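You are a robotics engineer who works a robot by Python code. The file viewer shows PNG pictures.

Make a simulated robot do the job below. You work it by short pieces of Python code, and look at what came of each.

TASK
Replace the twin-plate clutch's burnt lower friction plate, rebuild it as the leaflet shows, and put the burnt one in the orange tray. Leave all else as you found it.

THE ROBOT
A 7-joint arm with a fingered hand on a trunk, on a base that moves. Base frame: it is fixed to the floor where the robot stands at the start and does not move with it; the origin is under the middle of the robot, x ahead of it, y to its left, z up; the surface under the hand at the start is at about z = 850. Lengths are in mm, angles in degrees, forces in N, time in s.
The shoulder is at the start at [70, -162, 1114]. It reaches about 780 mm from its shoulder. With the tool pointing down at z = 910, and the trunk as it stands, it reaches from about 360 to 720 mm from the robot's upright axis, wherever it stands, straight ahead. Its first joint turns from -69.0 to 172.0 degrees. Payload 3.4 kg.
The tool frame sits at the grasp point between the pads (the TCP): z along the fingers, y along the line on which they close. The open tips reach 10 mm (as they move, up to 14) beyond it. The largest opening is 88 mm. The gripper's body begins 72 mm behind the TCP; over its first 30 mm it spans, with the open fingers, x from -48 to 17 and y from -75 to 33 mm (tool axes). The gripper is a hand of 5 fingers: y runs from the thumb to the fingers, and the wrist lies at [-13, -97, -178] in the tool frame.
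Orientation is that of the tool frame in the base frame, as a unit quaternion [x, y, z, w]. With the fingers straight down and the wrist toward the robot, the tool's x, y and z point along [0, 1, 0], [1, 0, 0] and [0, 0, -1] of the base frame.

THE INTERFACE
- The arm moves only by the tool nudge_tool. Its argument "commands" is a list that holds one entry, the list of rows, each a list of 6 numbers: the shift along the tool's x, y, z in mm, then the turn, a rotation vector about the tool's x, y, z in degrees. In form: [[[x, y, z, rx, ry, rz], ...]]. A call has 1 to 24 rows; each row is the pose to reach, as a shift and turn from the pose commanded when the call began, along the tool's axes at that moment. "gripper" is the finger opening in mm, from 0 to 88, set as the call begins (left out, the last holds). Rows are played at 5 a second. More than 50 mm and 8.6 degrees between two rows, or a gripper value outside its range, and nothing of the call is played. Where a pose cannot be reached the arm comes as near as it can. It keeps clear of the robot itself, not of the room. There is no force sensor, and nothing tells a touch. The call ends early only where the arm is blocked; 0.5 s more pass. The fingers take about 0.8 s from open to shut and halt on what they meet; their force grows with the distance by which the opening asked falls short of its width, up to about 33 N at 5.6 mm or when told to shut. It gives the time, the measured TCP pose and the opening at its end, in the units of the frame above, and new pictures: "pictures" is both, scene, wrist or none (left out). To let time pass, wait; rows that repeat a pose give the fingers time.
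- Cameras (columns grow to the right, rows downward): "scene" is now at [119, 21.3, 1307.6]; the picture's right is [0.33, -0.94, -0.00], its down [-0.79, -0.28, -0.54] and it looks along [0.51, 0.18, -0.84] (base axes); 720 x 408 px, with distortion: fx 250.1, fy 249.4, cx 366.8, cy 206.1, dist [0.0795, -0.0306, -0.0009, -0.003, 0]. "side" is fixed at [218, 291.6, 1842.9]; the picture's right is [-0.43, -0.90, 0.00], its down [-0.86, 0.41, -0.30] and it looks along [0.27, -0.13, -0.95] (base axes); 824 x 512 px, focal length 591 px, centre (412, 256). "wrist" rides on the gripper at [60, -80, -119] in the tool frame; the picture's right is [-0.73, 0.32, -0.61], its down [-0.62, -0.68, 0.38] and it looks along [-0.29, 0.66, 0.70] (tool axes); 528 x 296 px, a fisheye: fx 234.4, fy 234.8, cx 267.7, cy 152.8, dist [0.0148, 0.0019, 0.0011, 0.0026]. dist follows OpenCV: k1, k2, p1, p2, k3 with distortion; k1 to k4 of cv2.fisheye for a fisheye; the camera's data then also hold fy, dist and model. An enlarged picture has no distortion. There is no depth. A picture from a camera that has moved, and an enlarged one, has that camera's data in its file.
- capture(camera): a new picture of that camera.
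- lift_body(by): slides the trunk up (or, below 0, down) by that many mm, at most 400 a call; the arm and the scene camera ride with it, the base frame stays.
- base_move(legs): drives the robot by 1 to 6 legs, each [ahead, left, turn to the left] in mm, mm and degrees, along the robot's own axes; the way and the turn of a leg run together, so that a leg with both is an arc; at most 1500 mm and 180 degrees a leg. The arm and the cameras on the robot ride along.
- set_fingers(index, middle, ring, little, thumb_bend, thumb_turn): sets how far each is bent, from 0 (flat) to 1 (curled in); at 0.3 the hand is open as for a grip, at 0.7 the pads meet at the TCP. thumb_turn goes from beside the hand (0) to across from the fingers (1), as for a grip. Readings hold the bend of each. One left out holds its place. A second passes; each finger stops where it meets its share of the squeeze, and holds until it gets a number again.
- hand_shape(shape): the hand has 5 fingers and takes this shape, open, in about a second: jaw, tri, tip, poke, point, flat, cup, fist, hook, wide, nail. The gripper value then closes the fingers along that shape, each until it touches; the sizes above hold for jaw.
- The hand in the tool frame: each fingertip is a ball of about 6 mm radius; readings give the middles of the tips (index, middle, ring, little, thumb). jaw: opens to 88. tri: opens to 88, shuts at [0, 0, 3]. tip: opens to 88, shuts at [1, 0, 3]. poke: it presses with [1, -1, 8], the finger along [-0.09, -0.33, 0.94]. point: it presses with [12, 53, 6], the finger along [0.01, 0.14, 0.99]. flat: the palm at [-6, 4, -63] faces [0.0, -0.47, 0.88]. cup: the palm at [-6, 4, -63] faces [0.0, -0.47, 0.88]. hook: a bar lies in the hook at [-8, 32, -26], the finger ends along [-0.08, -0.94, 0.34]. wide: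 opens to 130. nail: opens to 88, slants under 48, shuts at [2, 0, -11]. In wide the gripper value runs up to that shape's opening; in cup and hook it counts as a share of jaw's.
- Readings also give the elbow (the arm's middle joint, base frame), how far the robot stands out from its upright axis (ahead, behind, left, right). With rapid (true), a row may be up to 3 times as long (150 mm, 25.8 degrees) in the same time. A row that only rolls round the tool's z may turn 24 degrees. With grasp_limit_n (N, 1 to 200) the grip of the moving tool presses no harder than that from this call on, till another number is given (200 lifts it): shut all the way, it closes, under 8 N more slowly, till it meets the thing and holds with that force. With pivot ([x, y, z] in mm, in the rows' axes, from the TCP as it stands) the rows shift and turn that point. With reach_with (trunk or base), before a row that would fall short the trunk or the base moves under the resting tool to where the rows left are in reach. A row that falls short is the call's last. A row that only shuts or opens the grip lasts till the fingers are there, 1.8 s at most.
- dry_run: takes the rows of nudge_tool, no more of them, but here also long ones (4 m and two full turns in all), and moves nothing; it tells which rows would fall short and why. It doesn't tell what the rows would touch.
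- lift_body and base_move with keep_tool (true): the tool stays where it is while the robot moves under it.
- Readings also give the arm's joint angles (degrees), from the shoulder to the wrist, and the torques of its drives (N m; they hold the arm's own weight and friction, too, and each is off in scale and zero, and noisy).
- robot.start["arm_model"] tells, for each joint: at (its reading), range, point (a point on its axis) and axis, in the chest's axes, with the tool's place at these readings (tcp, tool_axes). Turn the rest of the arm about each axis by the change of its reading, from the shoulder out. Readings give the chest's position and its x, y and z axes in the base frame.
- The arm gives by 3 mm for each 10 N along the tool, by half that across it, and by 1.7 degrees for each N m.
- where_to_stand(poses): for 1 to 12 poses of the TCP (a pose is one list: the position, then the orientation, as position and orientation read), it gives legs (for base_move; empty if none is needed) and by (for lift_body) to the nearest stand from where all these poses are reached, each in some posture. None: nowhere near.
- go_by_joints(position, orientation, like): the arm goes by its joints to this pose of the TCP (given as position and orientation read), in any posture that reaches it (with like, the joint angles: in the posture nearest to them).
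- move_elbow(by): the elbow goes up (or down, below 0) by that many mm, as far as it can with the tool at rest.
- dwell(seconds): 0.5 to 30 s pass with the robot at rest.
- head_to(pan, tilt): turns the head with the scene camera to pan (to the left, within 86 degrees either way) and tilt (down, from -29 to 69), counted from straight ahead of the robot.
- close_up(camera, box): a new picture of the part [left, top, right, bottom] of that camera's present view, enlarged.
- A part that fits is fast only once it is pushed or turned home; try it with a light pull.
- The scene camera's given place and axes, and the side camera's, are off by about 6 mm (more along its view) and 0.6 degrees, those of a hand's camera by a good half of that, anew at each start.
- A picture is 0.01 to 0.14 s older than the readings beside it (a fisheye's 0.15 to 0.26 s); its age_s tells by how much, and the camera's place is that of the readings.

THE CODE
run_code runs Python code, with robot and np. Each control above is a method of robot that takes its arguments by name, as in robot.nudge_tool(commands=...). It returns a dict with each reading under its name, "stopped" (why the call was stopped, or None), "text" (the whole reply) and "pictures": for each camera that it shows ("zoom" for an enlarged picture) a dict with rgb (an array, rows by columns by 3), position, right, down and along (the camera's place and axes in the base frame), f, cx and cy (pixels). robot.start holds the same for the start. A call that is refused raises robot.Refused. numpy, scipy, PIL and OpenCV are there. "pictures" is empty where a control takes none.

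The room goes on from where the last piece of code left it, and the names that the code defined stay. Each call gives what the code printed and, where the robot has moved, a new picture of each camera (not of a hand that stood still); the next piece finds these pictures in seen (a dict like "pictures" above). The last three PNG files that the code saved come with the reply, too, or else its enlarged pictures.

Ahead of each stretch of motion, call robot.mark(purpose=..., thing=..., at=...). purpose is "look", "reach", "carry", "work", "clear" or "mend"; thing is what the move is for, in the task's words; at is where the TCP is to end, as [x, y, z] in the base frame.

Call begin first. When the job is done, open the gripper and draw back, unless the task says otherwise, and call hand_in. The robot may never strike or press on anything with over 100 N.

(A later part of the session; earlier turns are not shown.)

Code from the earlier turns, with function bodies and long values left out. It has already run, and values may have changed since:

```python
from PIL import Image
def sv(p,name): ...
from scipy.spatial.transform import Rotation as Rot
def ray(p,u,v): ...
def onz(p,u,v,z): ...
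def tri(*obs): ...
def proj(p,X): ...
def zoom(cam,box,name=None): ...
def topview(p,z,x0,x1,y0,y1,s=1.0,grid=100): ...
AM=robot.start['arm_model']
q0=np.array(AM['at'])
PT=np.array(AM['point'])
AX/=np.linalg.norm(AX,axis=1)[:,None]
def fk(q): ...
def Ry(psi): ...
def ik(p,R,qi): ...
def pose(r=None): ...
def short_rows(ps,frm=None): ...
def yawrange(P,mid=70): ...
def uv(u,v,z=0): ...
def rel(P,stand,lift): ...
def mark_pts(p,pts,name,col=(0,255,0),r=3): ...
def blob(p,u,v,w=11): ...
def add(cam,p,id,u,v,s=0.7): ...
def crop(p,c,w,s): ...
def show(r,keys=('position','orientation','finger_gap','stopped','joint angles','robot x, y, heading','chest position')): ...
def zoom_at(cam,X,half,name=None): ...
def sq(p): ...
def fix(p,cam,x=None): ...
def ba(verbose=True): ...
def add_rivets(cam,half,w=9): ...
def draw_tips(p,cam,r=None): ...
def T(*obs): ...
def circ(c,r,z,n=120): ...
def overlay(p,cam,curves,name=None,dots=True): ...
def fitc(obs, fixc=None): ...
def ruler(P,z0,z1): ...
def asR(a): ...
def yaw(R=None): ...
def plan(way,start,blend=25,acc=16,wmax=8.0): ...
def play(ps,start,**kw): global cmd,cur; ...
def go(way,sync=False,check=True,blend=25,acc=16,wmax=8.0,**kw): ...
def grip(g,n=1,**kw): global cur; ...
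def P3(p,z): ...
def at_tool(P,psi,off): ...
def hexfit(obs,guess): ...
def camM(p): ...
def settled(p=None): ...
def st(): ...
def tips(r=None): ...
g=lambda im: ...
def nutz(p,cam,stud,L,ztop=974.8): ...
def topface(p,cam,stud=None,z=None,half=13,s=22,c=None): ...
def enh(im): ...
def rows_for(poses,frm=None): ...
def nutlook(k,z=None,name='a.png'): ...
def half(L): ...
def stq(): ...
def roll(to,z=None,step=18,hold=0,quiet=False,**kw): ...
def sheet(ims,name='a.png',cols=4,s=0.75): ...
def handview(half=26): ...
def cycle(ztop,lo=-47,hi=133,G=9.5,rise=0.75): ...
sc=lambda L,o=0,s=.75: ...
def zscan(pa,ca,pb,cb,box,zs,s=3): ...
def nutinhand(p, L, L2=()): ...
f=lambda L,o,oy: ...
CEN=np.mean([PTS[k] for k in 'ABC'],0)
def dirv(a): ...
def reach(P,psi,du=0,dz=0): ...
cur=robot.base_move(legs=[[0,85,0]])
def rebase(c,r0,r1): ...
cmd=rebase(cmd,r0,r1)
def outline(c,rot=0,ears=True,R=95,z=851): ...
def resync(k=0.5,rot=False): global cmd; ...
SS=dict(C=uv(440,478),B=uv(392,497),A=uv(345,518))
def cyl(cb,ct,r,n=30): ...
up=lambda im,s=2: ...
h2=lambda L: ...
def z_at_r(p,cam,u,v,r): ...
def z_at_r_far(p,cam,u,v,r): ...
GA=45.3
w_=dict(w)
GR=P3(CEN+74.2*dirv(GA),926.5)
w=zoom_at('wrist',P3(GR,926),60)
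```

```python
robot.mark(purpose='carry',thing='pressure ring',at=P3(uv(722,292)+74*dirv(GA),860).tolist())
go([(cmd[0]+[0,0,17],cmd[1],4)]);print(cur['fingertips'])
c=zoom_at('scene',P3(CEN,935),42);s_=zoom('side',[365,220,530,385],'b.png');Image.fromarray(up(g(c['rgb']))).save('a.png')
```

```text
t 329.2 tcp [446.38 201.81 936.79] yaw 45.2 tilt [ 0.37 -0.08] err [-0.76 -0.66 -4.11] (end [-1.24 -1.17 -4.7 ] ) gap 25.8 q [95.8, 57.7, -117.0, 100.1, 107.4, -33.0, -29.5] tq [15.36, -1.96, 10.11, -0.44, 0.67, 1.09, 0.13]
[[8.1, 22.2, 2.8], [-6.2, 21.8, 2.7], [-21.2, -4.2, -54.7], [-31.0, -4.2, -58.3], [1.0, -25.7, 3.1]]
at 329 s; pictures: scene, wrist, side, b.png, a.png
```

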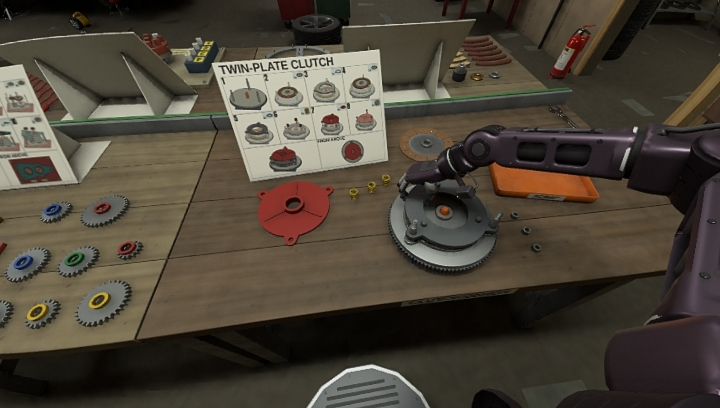

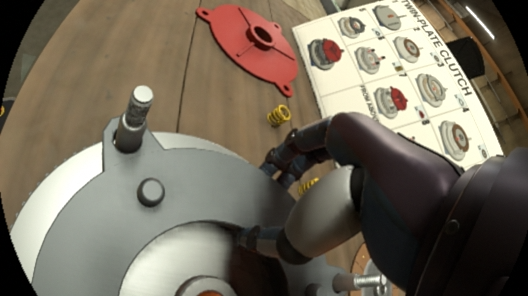

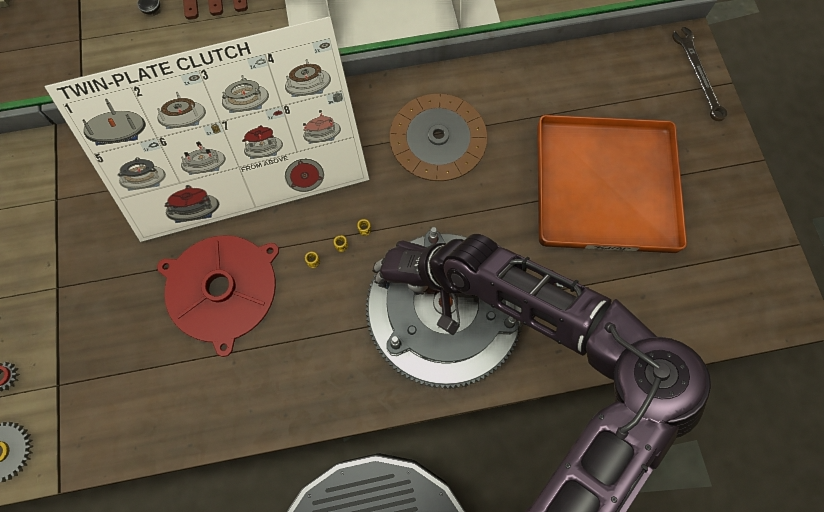

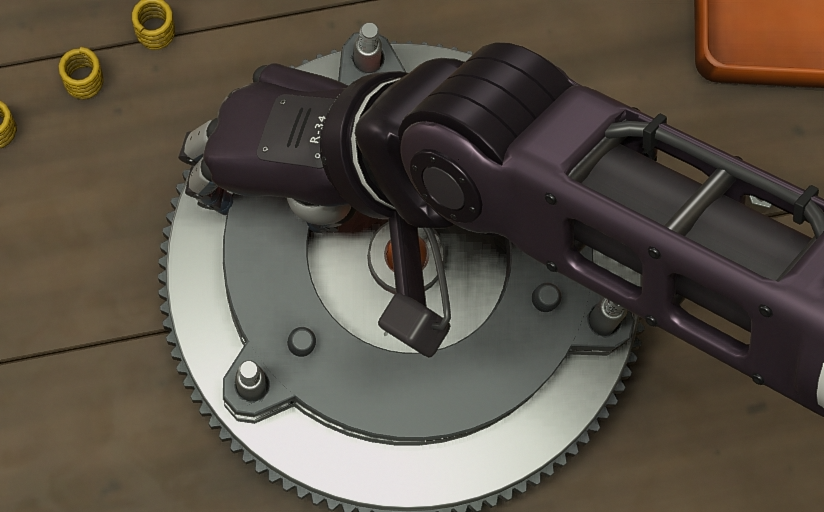

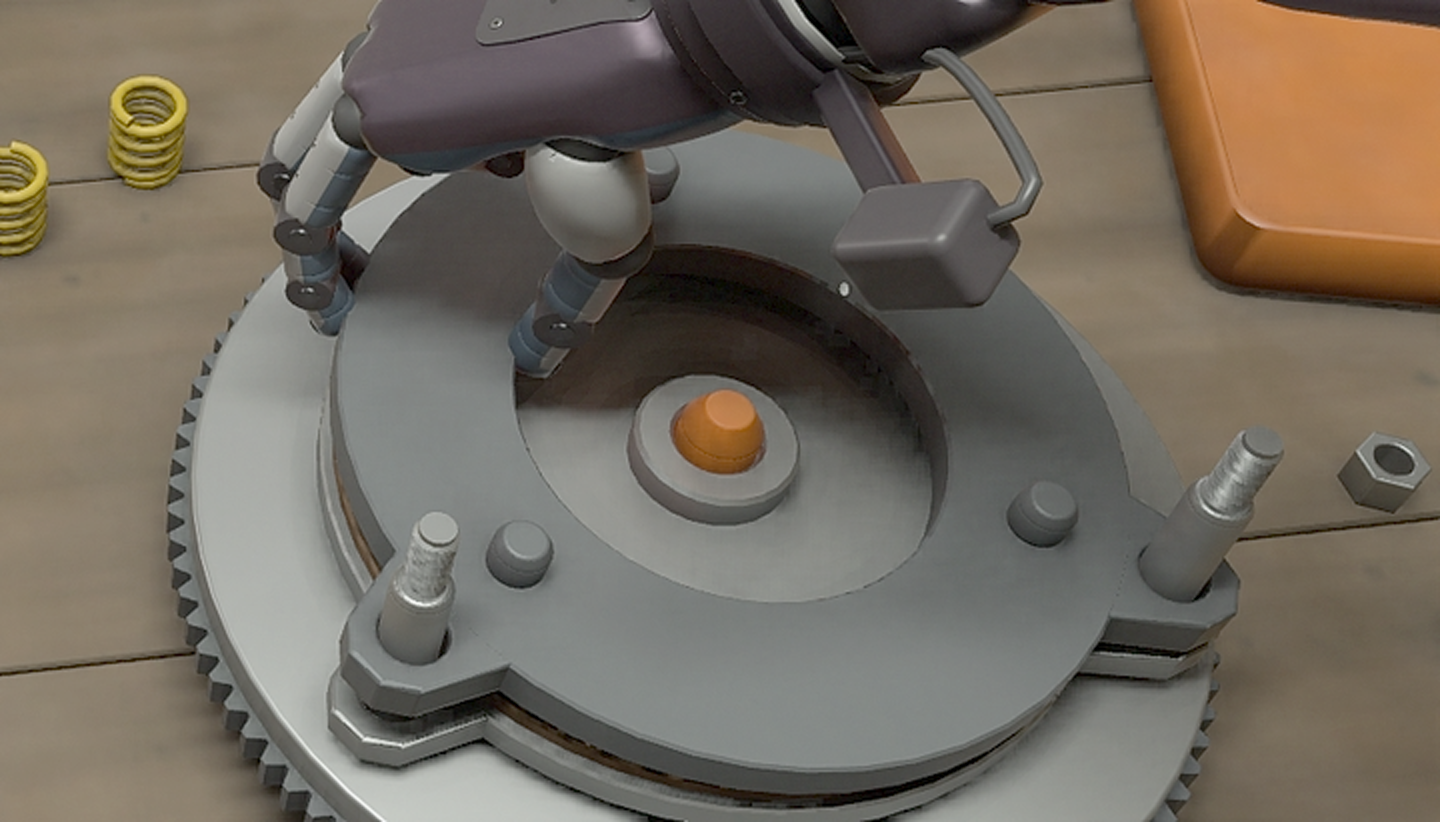

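```python
def jac(q):
    R=np.eye(3);t=np.zeros(3);pts=[];ax=[]
    for i in range(7):
        Ri=Rot.from_rotvec(AX[i]*np.radians(q[i]-q0[i])).as_matrix()
        pts.append(R@PT[i]+t);ax.append(R@AX[i]);t=R@(PT[i]-Ri@PT[i])+t;R=R@Ri
    p=R@np.array(AM['tcp'])+t;Rt=R@np.array(AM['tool_axes']).T
    J=np.array([np.r_[np.cross(a,(p-o)/1000),a] for a,o in zip(ax,pts)])  # tau=J@wrench(chest axes)
    return J@np.block([[Rt,np.zeros((3,3))],[np.zeros((3,3)),Rt]])
def wrench(q,d):
    J=jac(np.array(q,float));W=np.array([1/.8,1/.8,1/.6,1/.5,1/.12,1/.12,1/.04])
    A=np.vstack([J*W[:,None],np.diag([1/4,1/4,1/50,1/2,1/.3,1/.1])]);b=np.r_[np.array(d)*W,np.zeros(6)]
    x=np.linalg.lstsq(A,b,rcond=None)[0];return x,np.sqrt(np.diag(np.linalg.inv(A.T@A)))
print('ring',wrench(cur['joint angles'],np.array(cur['joint torques'])-np.mean([[10.1,-1.65,6.08,-0.56,0.22,0.41,-0.03],[10.25,-1.54,5.59,-0.36,0.14,0.42,0.05],[10.16,-2.02,5.44,-0.4,0.13,0.42,0.06]],0)))
print('cover',wrench([101.9,64.0,-111.0,92.2,130.4,-65.2,-73.7],np.array([12.61,-2.01,7.74,-0.63,0.95,0.2,0.1])-[10.2,-1.8,5.8,-0.5,0.44,0.08,0.02]))
print(jac(np.array(cur['joint angles'])))
print(T(('scene',c,523/2,540/2),('side',s_,302,338)),T(('scene',c,1048/2,501/2),('side',s_,547,295)))
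```

```text
ring (array([  0.38,  -0.29, -13.4 ,   0.31,   0.03,  -0.02]), array([1.06, 1.87, 1.67, 0.37, 0.15, 0.09]))
cover (array([-0.3 ,  0.13, -6.18,  0.08,  0.05,  0.01]), array([1.03, 1.38, 1.48, 0.31, 0.16, 0.08]))
[[-0.24  0.14 -0.42 -0.52 -0.86  0.  ]
 [-0.19 -0.35  0.   -0.08  0.05  1.  ]
 [-0.11  0.26 -0.35 -0.89 -0.45 -0.05]
 [ 0.4   0.12 -0.01 -0.13  0.36 -0.92]
 [ 0.12  0.05 -0.04 -0.27  0.88  0.38]
 [-0.1   0.16 -0.08 -0.87 -0.39  0.3 ]
 [ 0.03  0.01 -0.01 -0.    0.6   0.8 ]]
(array([374.82, 219.13, 943.55]), [0.04, 0.04]) (array([342.22,  97.84, 936.83]), [0.05, 0.05])
at 329 s; pictures: none, as the robot has not moved
```

```python
def Rt(psi,tx=0,ty=0): return Ry(psi)@Rot.from_rotvec(np.radians([tx,ty,0])).as_matrix()
go([(cmd[0]+[0,0,2],Rt(GA,5),2)],wmax=1.2);print(cur['fingertips'])
c=zoom_at('scene',P3(CEN,935),42);s_=zoom('side',[365,220,530,385],'b.png');Image.fromarray(up(g(c['rgb']))).save('a.png')
print(wrench(cur['joint angles'],np.array(cur['joint torques'])-[10.17,-1.74,5.7,-0.44,0.16,0.42,0.03]))
```

```text
t 331.1 tcp [445.8  201.24 944.08] yaw 45.3 tilt [-3.23 -3.73] err [-1.34 -1.24  1.18] (end [-1.64 -1.47  1.4 ] ) gap 0.1 q [98.7, 54.8, -118.4, 99.0, 105.4, -38.2, -25.1] tq [10.66, -2.14, 5.79, -0.86, 0.25, 0.39, -0.07]
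[[7.3, 0.8, 2.2], [-8.4, -7.8, -1.8], [-21.0, -6.2, -49.1], [-30.2, -7.6, -51.9], [0.8, 13.1, -4.9]]
(array([ 0.4 , -0.76, -1.04, -0.06, -0.07, -0.06]), array([1.03, 1.88, 1.57, 0.37, 0.15, 0.09]))
at 331 s; pictures: scene, wrist, side, b.png, a.png
```

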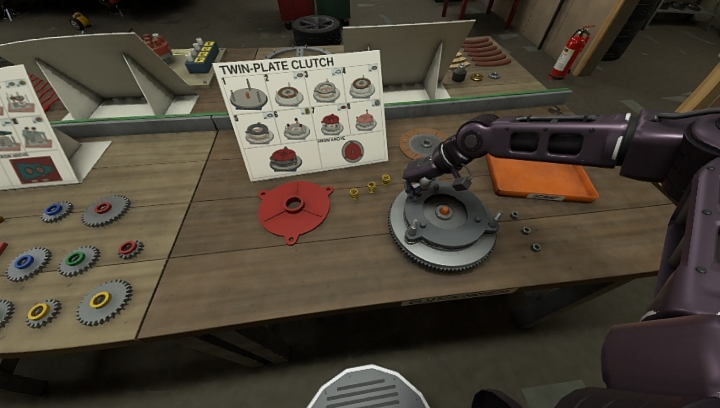

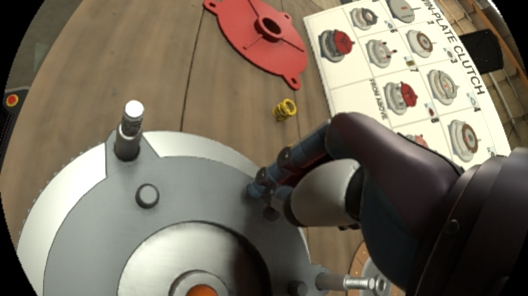

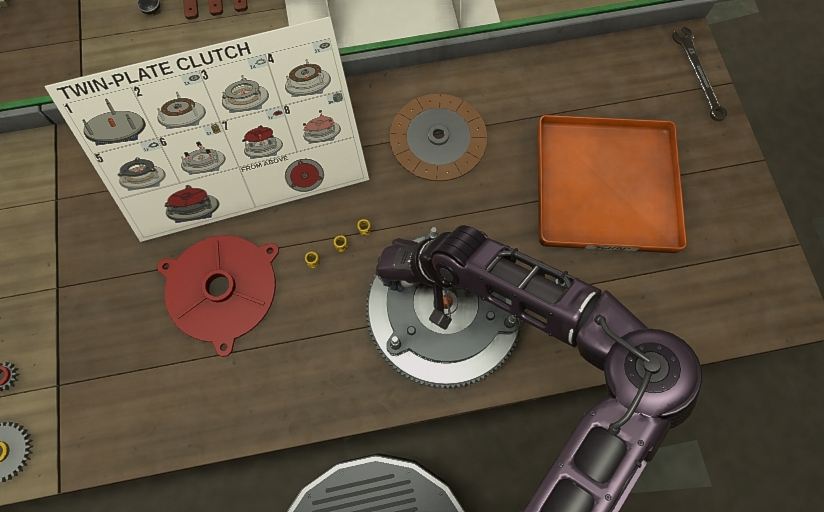

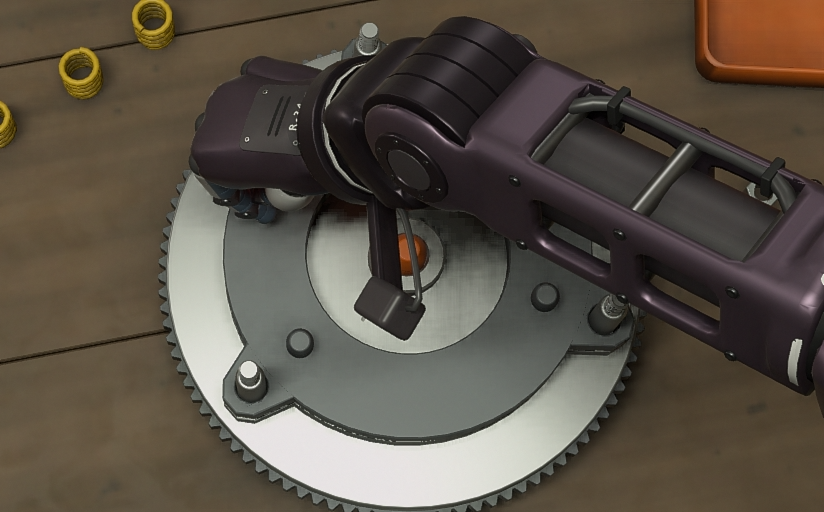

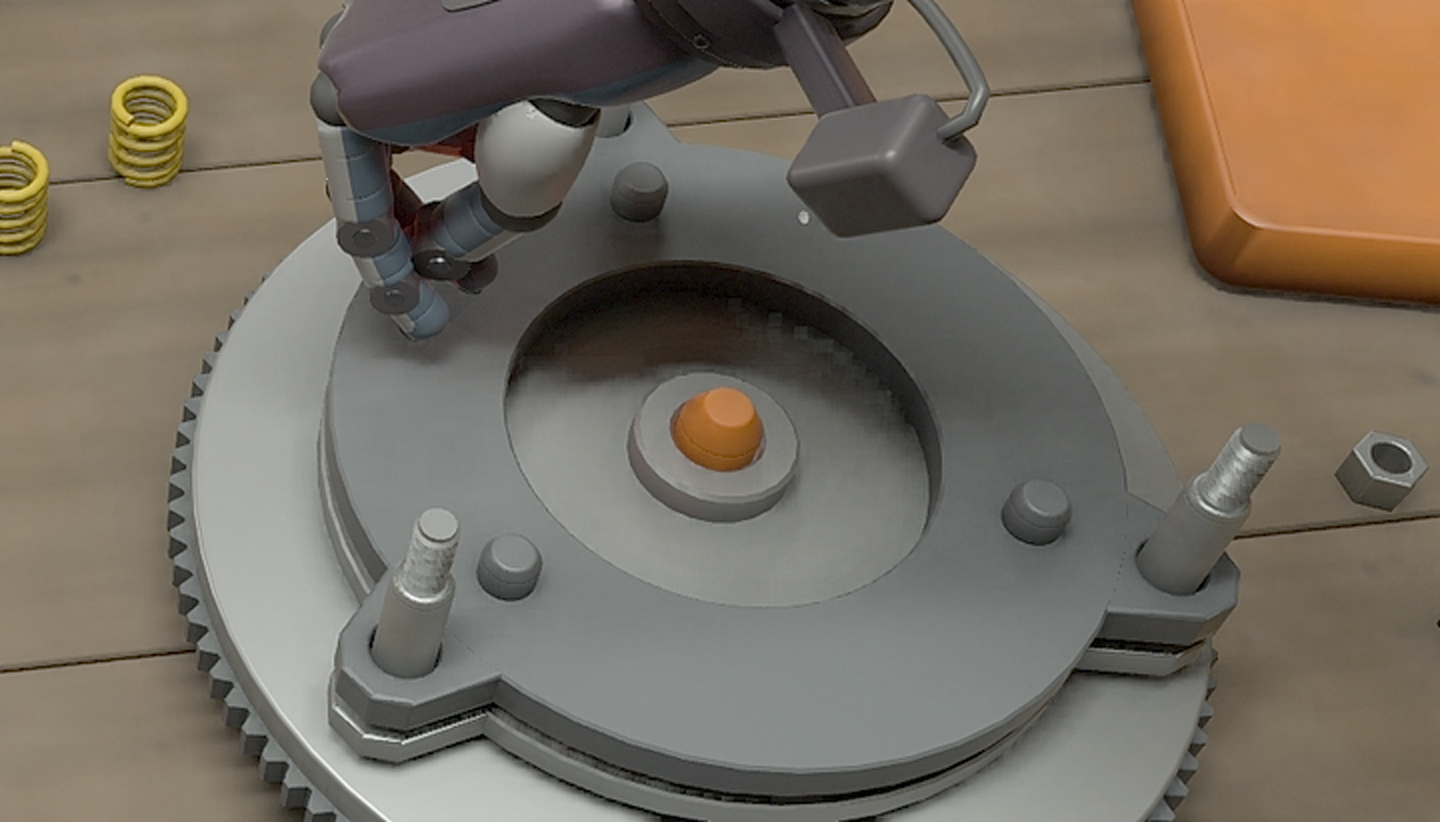

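```python
robot.mark(purpose='mend',thing='pressure ring',at=P3(CEN,926).tolist())
GB=at_tool(P3(CEN,960),GA,[-3.5,0,0])
go([(P3(GR,958),GA,20),(GB,GA,25)],gripper=60,blend=20)
cur=robot.hand_shape(shape='wide');print(cur['fingertips'],cur['finger_gap'])
go([(P3(GB,946),GA,6)],gripper=86);print(cur['fingertips'],cur['bend'])
c=zoom_at('scene',P3(CEN,960),36);Image.fromarray(up(g(draw_tips(c,'scene')))).save('a.png')
w=zoom('wrist',[180,100,350,296]);Image.fromarray(g(draw_tips(w,'wrist'))).save('b.png')
```

```text
t 332.7 tcp [388.62 152.56 962.7 ] yaw 45.4 tilt [ 0.07 -0.  ] err [-3.03  0.36  2.7 ] (end [-3.66  0.21  2.6 ] ) gap 61.4 q [98.1, 71.9, -113.8, 106.1, 110.2, -41.8, -37.7] tq [8.86, -2.28, 5.88, -0.04, 0.35, 0.27, -0.04]
[[4.4, 69.6, -12.0], [-8.8, 70.1, -10.1], [-23.5, 62.2, -8.7], [-39.9, 59.2, -24.7], [-0.5, -69.4, -11.3]] 129.6
t 334.8 tcp [389.4  150.02 947.16] yaw 45.4 tilt [ 0.02 -0.14] err [-2.26 -2.17  1.16] (end [-2.16 -2.09  2.1 ] ) gap 80.8 q [98.5, 70.8, -117.3, 104.8, 111.7, -39.0, -40.1] tq [9.03, -1.55, 5.87, 0.18, 0.21, 0.27, 0.03]
[[4.3, 45.7, 2.8], [-9.4, 49.0, 3.6], [-22.5, 48.9, 0.2], [-36.0, 44.3, -15.0], [0.1, -47.3, 2.2]] [0.33, 0.31, 0.31, 0.34, 0.33, 0.97]
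at 335 s; pictures: scene, wrist, side, a.png, b.png
```

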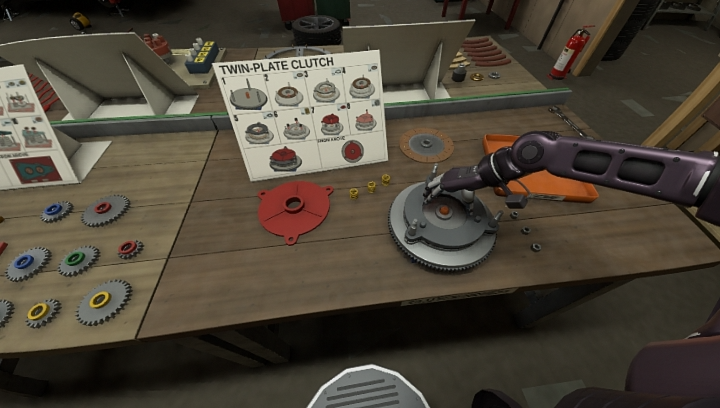

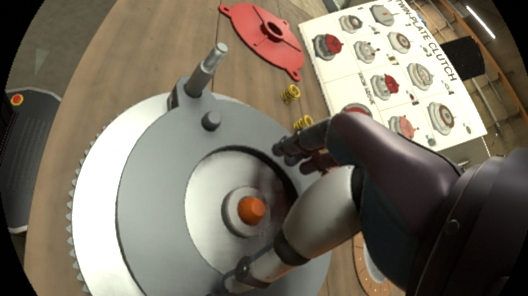

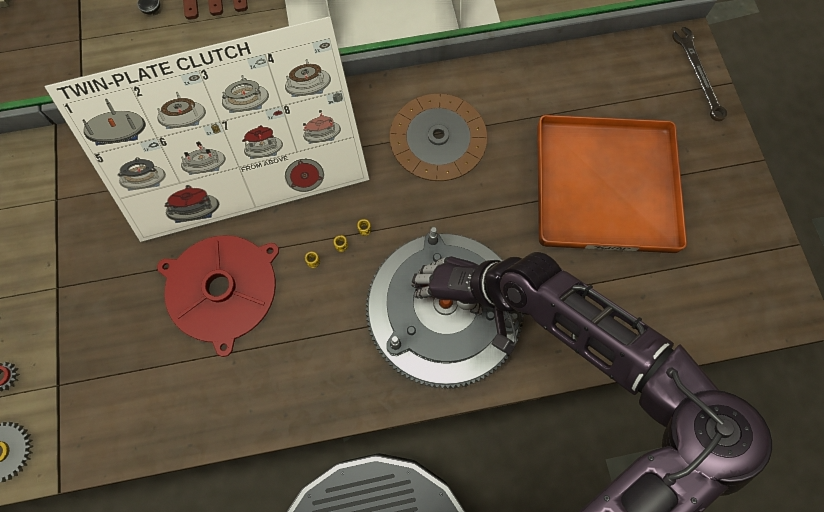

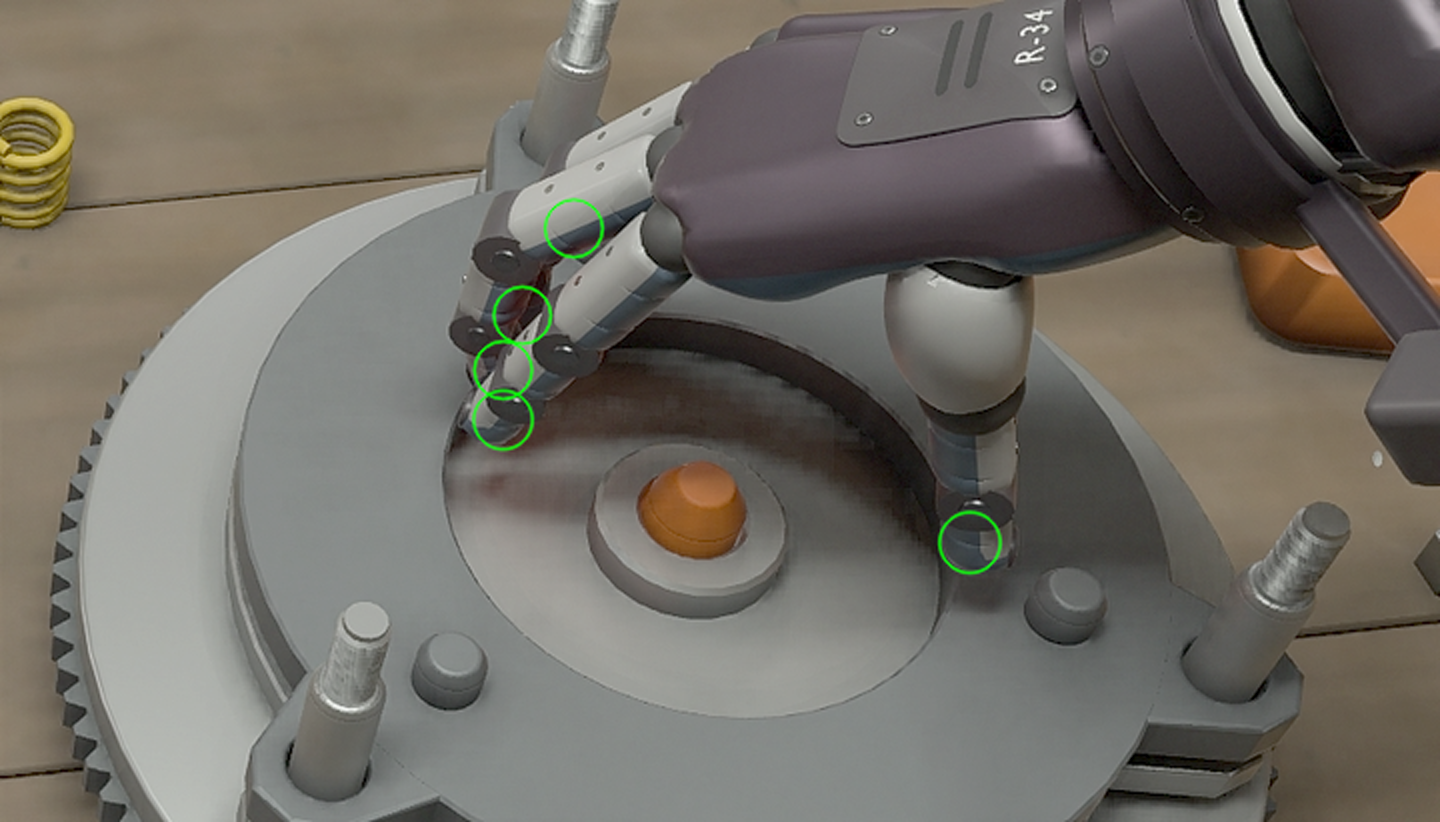

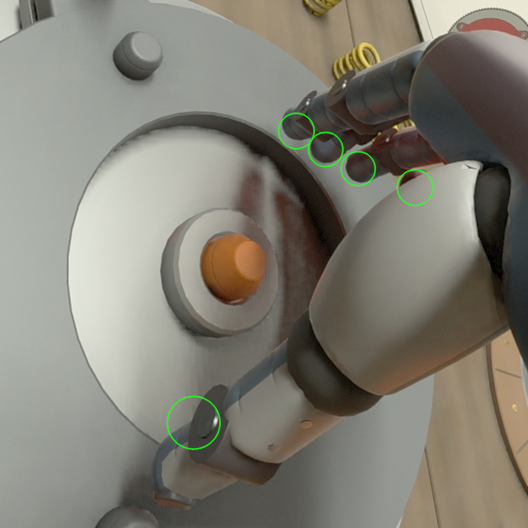

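```python
resync(0.7)
BOFF=[-3.5,-2.0,0]
GB=at_tool(P3(CEN,925.5),GA,BOFF)
play([(cmd[0],cmd[1])]+plan([(P3(GB,938),GA,5),(GB,GA,5)],cmd),cmd,gripper=62);st();print(cur['fingertips'])
c=zoom_at('scene',P3(CEN,930),26);Image.fromarray(up(g(draw_tips(c,'scene')))).save('a.png')
```

```text
t 336.8 tcp [392.57 153.24 926.37] yaw 45.4 tilt [-0.05 -0.09] err [-0.5  -0.38  0.87] (end [ 0.04  1.08 -0.3 ] ) gap 63.8 q [95.0, 69.1, -117.5, 103.3, 111.4, -35.8, -41.1] tq [8.65, -1.45, 5.62, 0.12, 0.2, 0.36, 0.01]
[[4.5, 36.4, 4.7], [-8.7, 37.5, 2.4], [-23.4, 36.7, 0.0], [-36.2, 38.4, -12.0], [-0.2, -37.1, 3.1]]
at 337 s; pictures: scene, wrist, side, a.png
```

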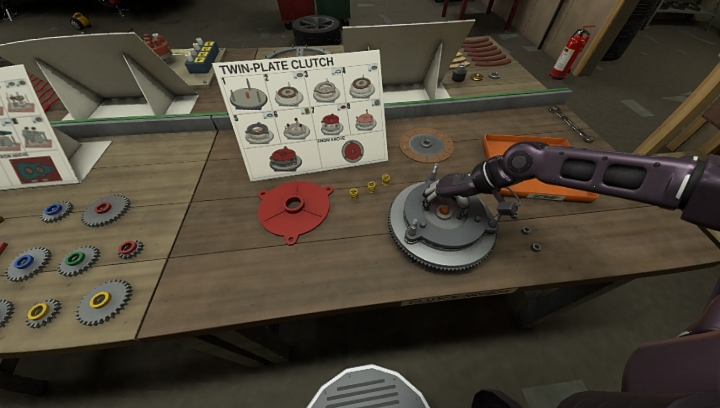

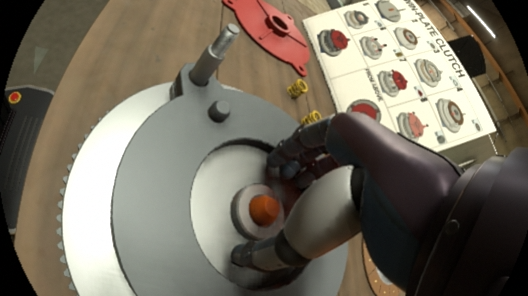

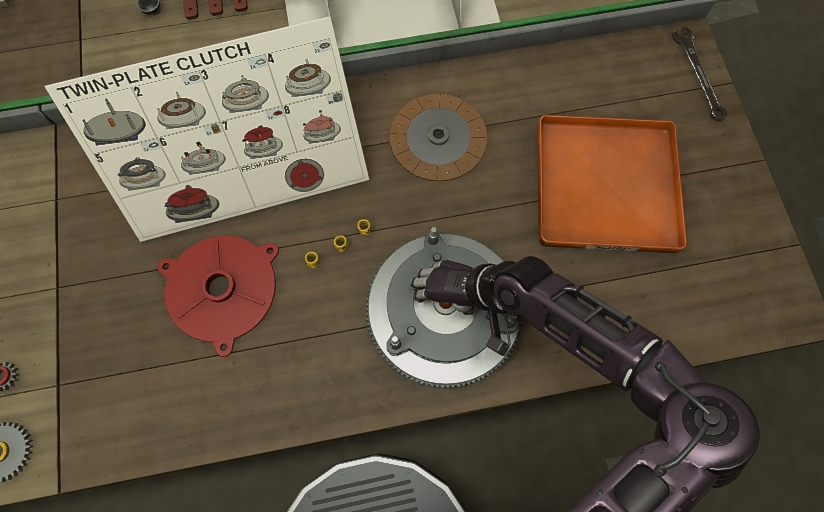

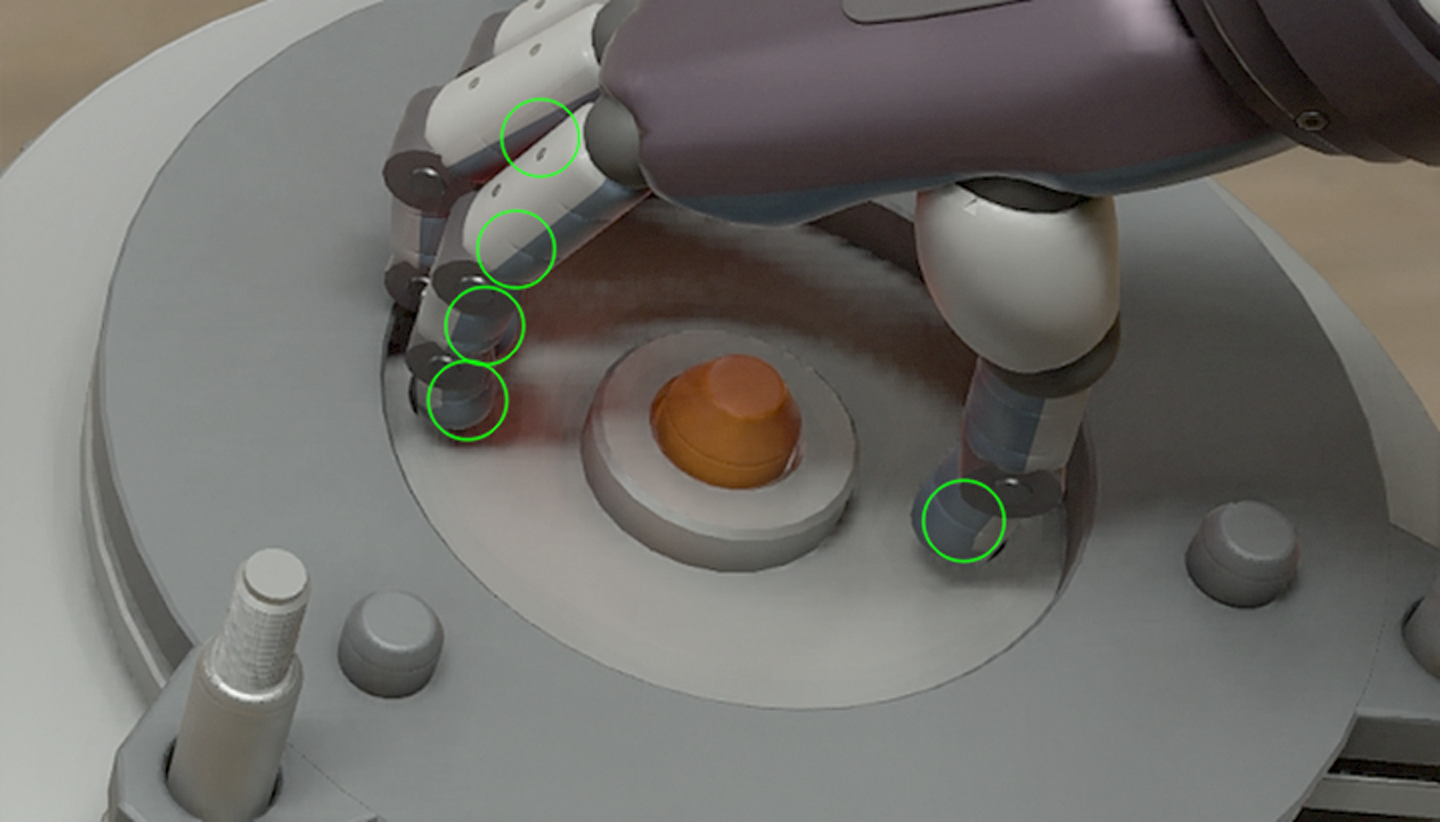

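```python
play([(cmd[0]+[0,0,-0.8],cmd[1]),(cmd[0]+[0,0,-1.6],cmd[1]),(cmd[0]+[0,0,-1.6],cmd[1])],cmd,gripper=94);st();print(cur['fingertips'],cur['bend'])
c=zoom_at('scene',P3(CEN,930),26);Image.fromarray(up(g(draw_tips(c,'scene')))).save('a.png')
w=zoom('wrist',[170,110,340,296]);Image.fromarray(g(draw_tips(w,'wrist'))).save('b.png')
```

```text
t 339.7 tcp [388.39 147.97 927.28] yaw 45.0 tilt [ 0.4  -0.35] err [-4.67 -5.64  3.38] (end [-6.16 -5.52  1.5 ] ) gap 85.6 q [95.1, 69.6, -117.6, 103.5, 110.7, -35.6, -40.5] tq [8.95, -8.84, 7.6, 3.61, 1.57, 2.64, 0.18]
[[4.8, 50.8, 1.4], [-8.7, 52.4, 1.7], [-20.8, 48.5, -0.4], [-35.8, 50.7, -18.6], [0.3, -39.0, 4.0]] [0.28, 0.29, 0.31, 0.25, 0.32, 0.95]
at 341 s; pictures: scene, wrist, side, a.png, b.png
```

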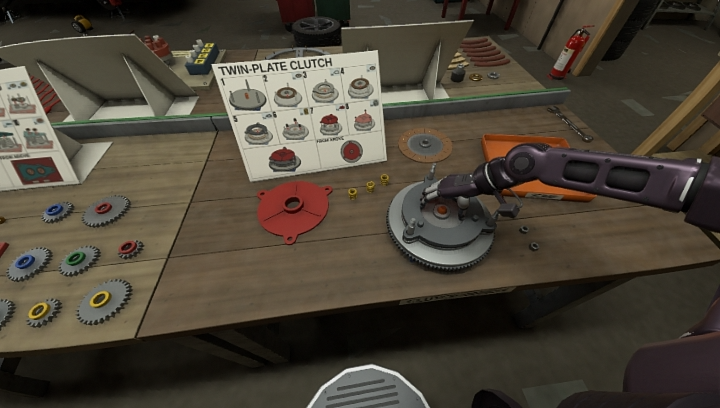

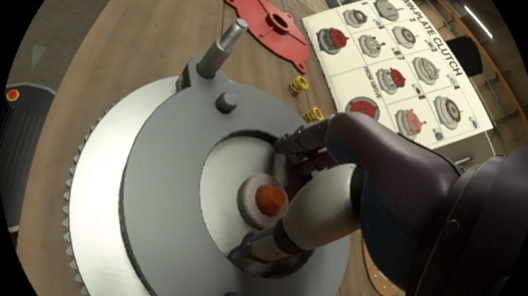

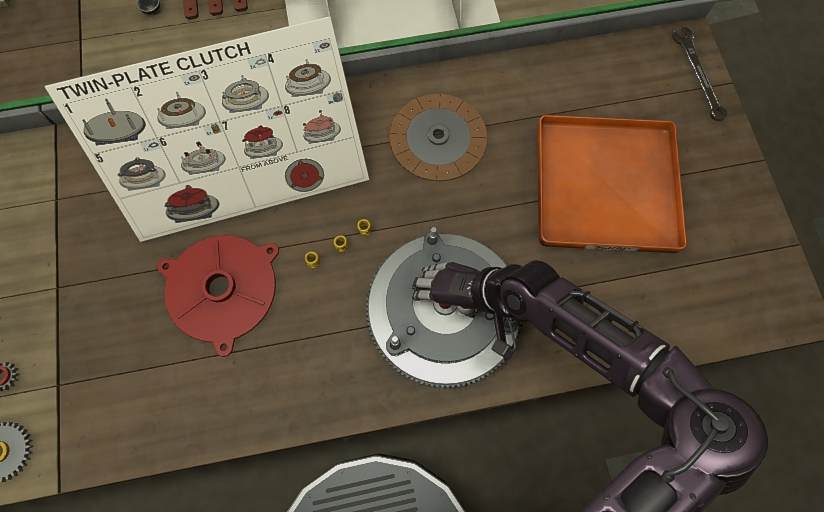

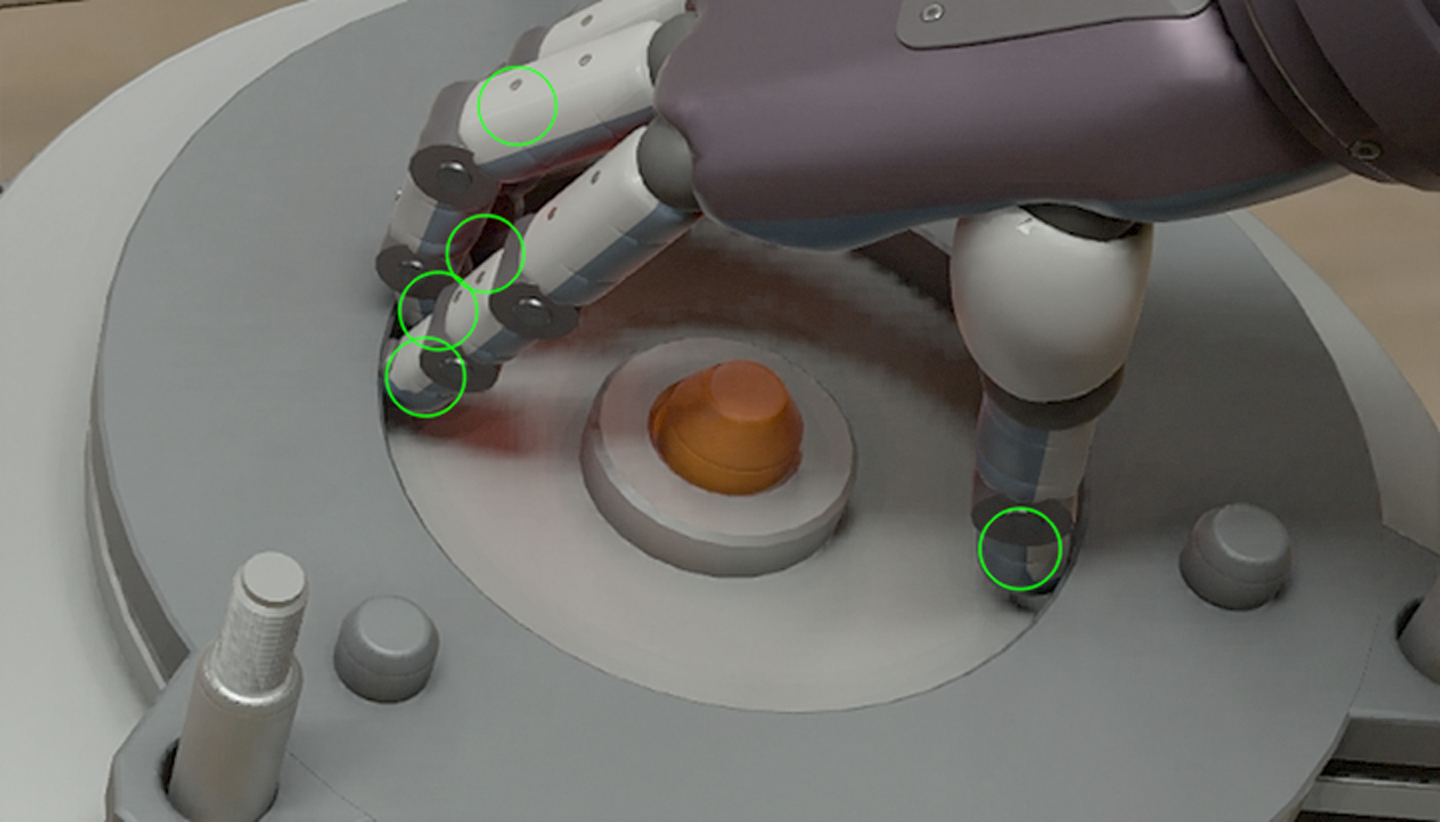

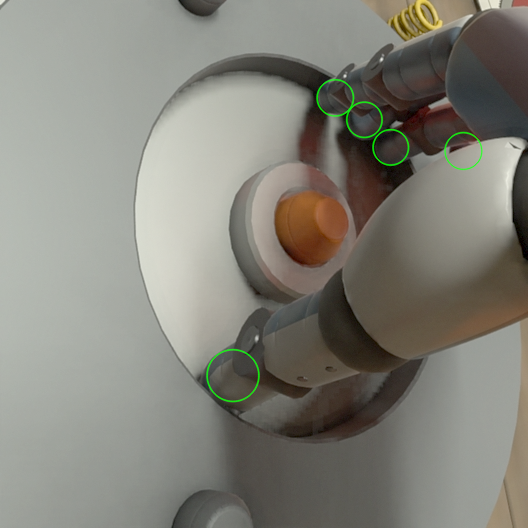

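```python
T0=np.array([8.75,-1.5,5.7,0.12,0.2,0.33,0.02])
print(wrench(cur['joint angles'],np.array(cur['joint torques'])-T0))
def wrench(q,d,pf=20):
    J=jac(np.array(q,float));W=np.array([1/.8,1/.8,1/.6,1/.5,1/.12,1/.12,1/.04])
    A=np.vstack([J*W[:,None],np.diag([1/pf,1/pf,1/50,1/.15,1/.15,1/.1])]);b=np.r_[np.array(d)*W,np.zeros(6)]
    return np.linalg.lstsq(A,b,rcond=None)[0]
print(wrench(cur['joint angles'],np.array(cur['joint torques'])-T0))
go([(cmd[0]-7*dirv(GA),cmd[1],2.5)]);print(cur['fingertips'],cur['bend'])
print(wrench(cur['joint angles'],np.array(cur['joint torques'])-T0))
c=zoom_at('scene',P3(CEN,930),26);Image.fromarray(up(g(draw_tips(c,'scene')))).save('a.png')
```

```text
(array([ 1.97, 16.04,  5.93, -0.88, -0.04, -0.  ]), array([1.04, 1.78, 1.77, 0.37, 0.15, 0.08]))
[ 1.25 20.78  7.09 -0.04 -0.01 -0.02]
t 341.8 tcp [384.87 146.98 926.57] yaw 45.3 tilt [ 0.23 -0.38] err [-3.27 -1.66  2.67] (end [-1.64 -0.94  2.4 ] ) gap 86.2 q [94.8, 70.5, -117.2, 103.7, 111.1, -36.3, -41.8] tq [7.69, -5.03, 5.34, 1.69, 0.84, 1.19, 0.11]
[[4.5, 52.6, 0.4], [-9.5, 53.5, 1.6], [-22.2, 50.2, -0.7], [-35.8, 50.7, -18.6], [0.5, -36.6, 3.8]] [0.27, 0.27, 0.29, 0.25, 0.32, 0.96]
[ 0.9  10.02  6.4  -0.03  0.03  0.  ]
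at 342 s; pictures: scene, wrist, side, a.png
```

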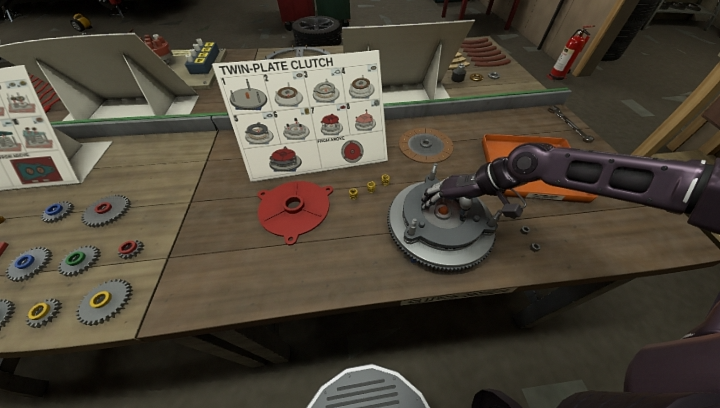

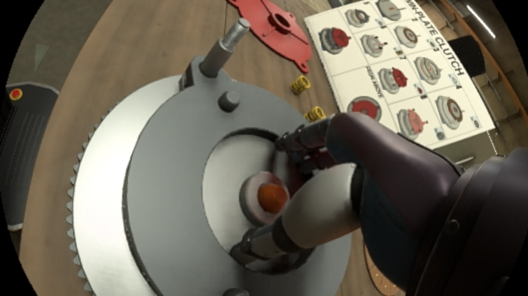

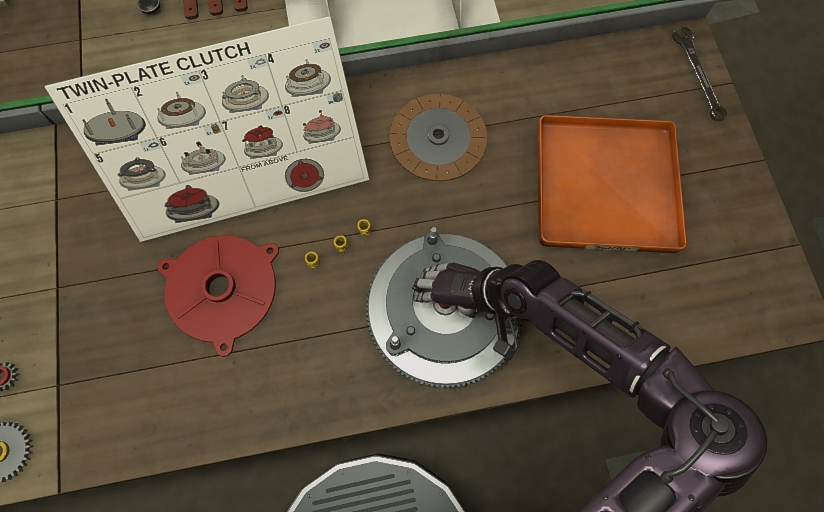

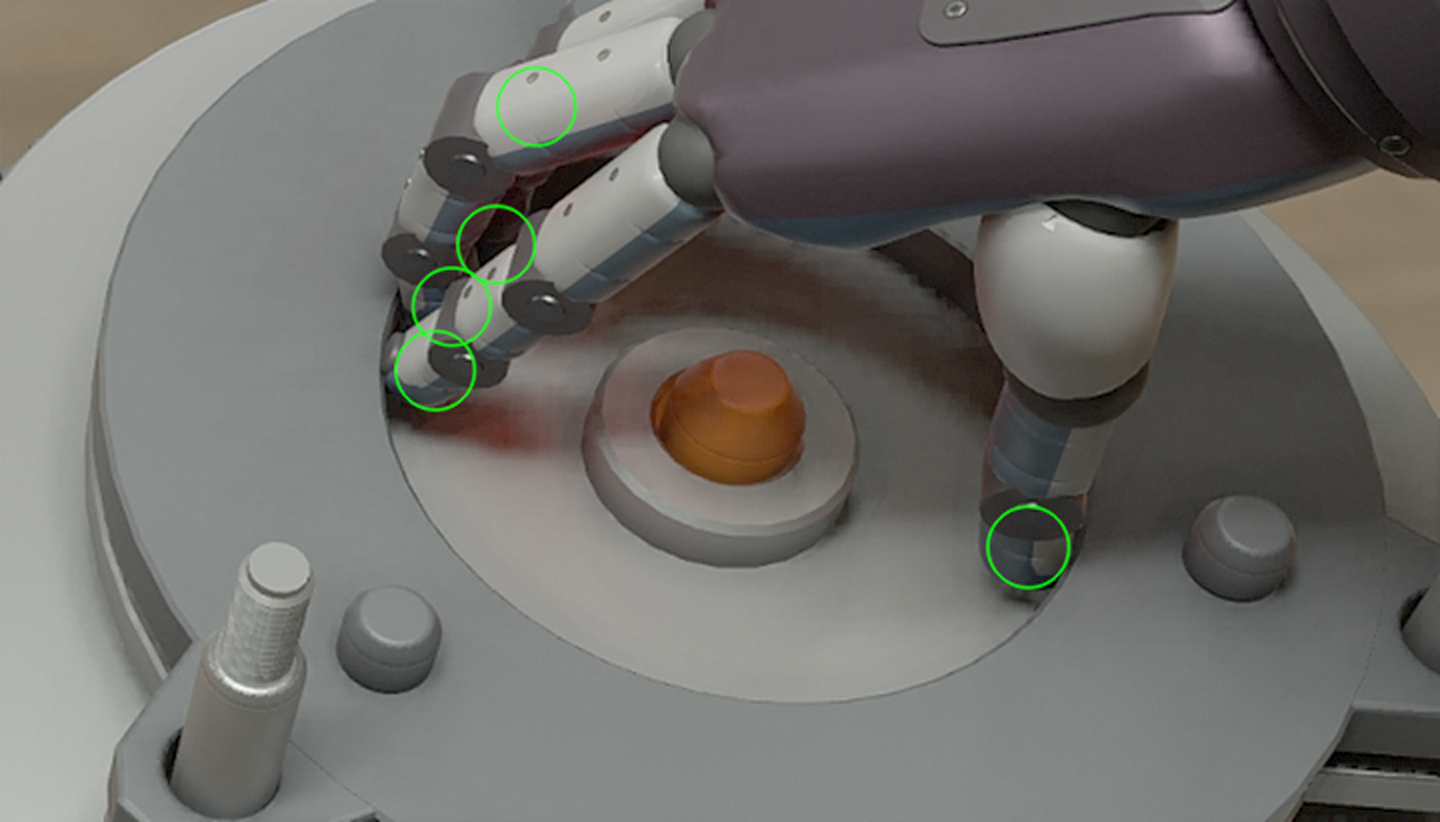

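```python
robot.mark(purpose='carry',thing='pressure ring',at=P3(uv(722,292),860).tolist())
go([(cmd[0]-4*dirv(GA)+[0,0,2],cmd[1],2),(cmd[0]-4.5*dirv(GA)+[0,0,13],cmd[1],2.5)],blend=2);print(cur['fingertips'],cur['bend'])
print(wrench(cur['joint angles'],np.array(cur['joint torques'])-T0))
c=zoom_at('scene',P3(CEN,935),42);Image.fromarray(up(g(c['rgb']))).save('a.png');s_=zoom('side',[365,220,530,385])
```

```text
t 344.5 tcp [384.81 146.14 939.38] yaw 45.4 tilt [-0.02 -0.22] err [-0.16  0.7   2.48] (end [-0.47  1.76  1.4 ] ) gap 91.8 q [96.0, 71.5, -116.2, 104.4, 111.4, -38.5, -41.4] tq [8.48, -0.88, 5.37, -0.68, 0.09, 0.28, -0.05]
[[4.5, 53.2, 0.2], [-8.4, 54.1, 1.6], [-23.5, 55.9, -4.2], [-36.4, 51.0, -18.0], [0.2, -57.3, -1.2]] [0.29, 0.27, 0.26, 0.25, 0.15, 0.99]
[-0.81 -1.14  0.41 -0.04  0.   -0.03]
at 344 s; pictures: scene, wrist, side, a.png
```

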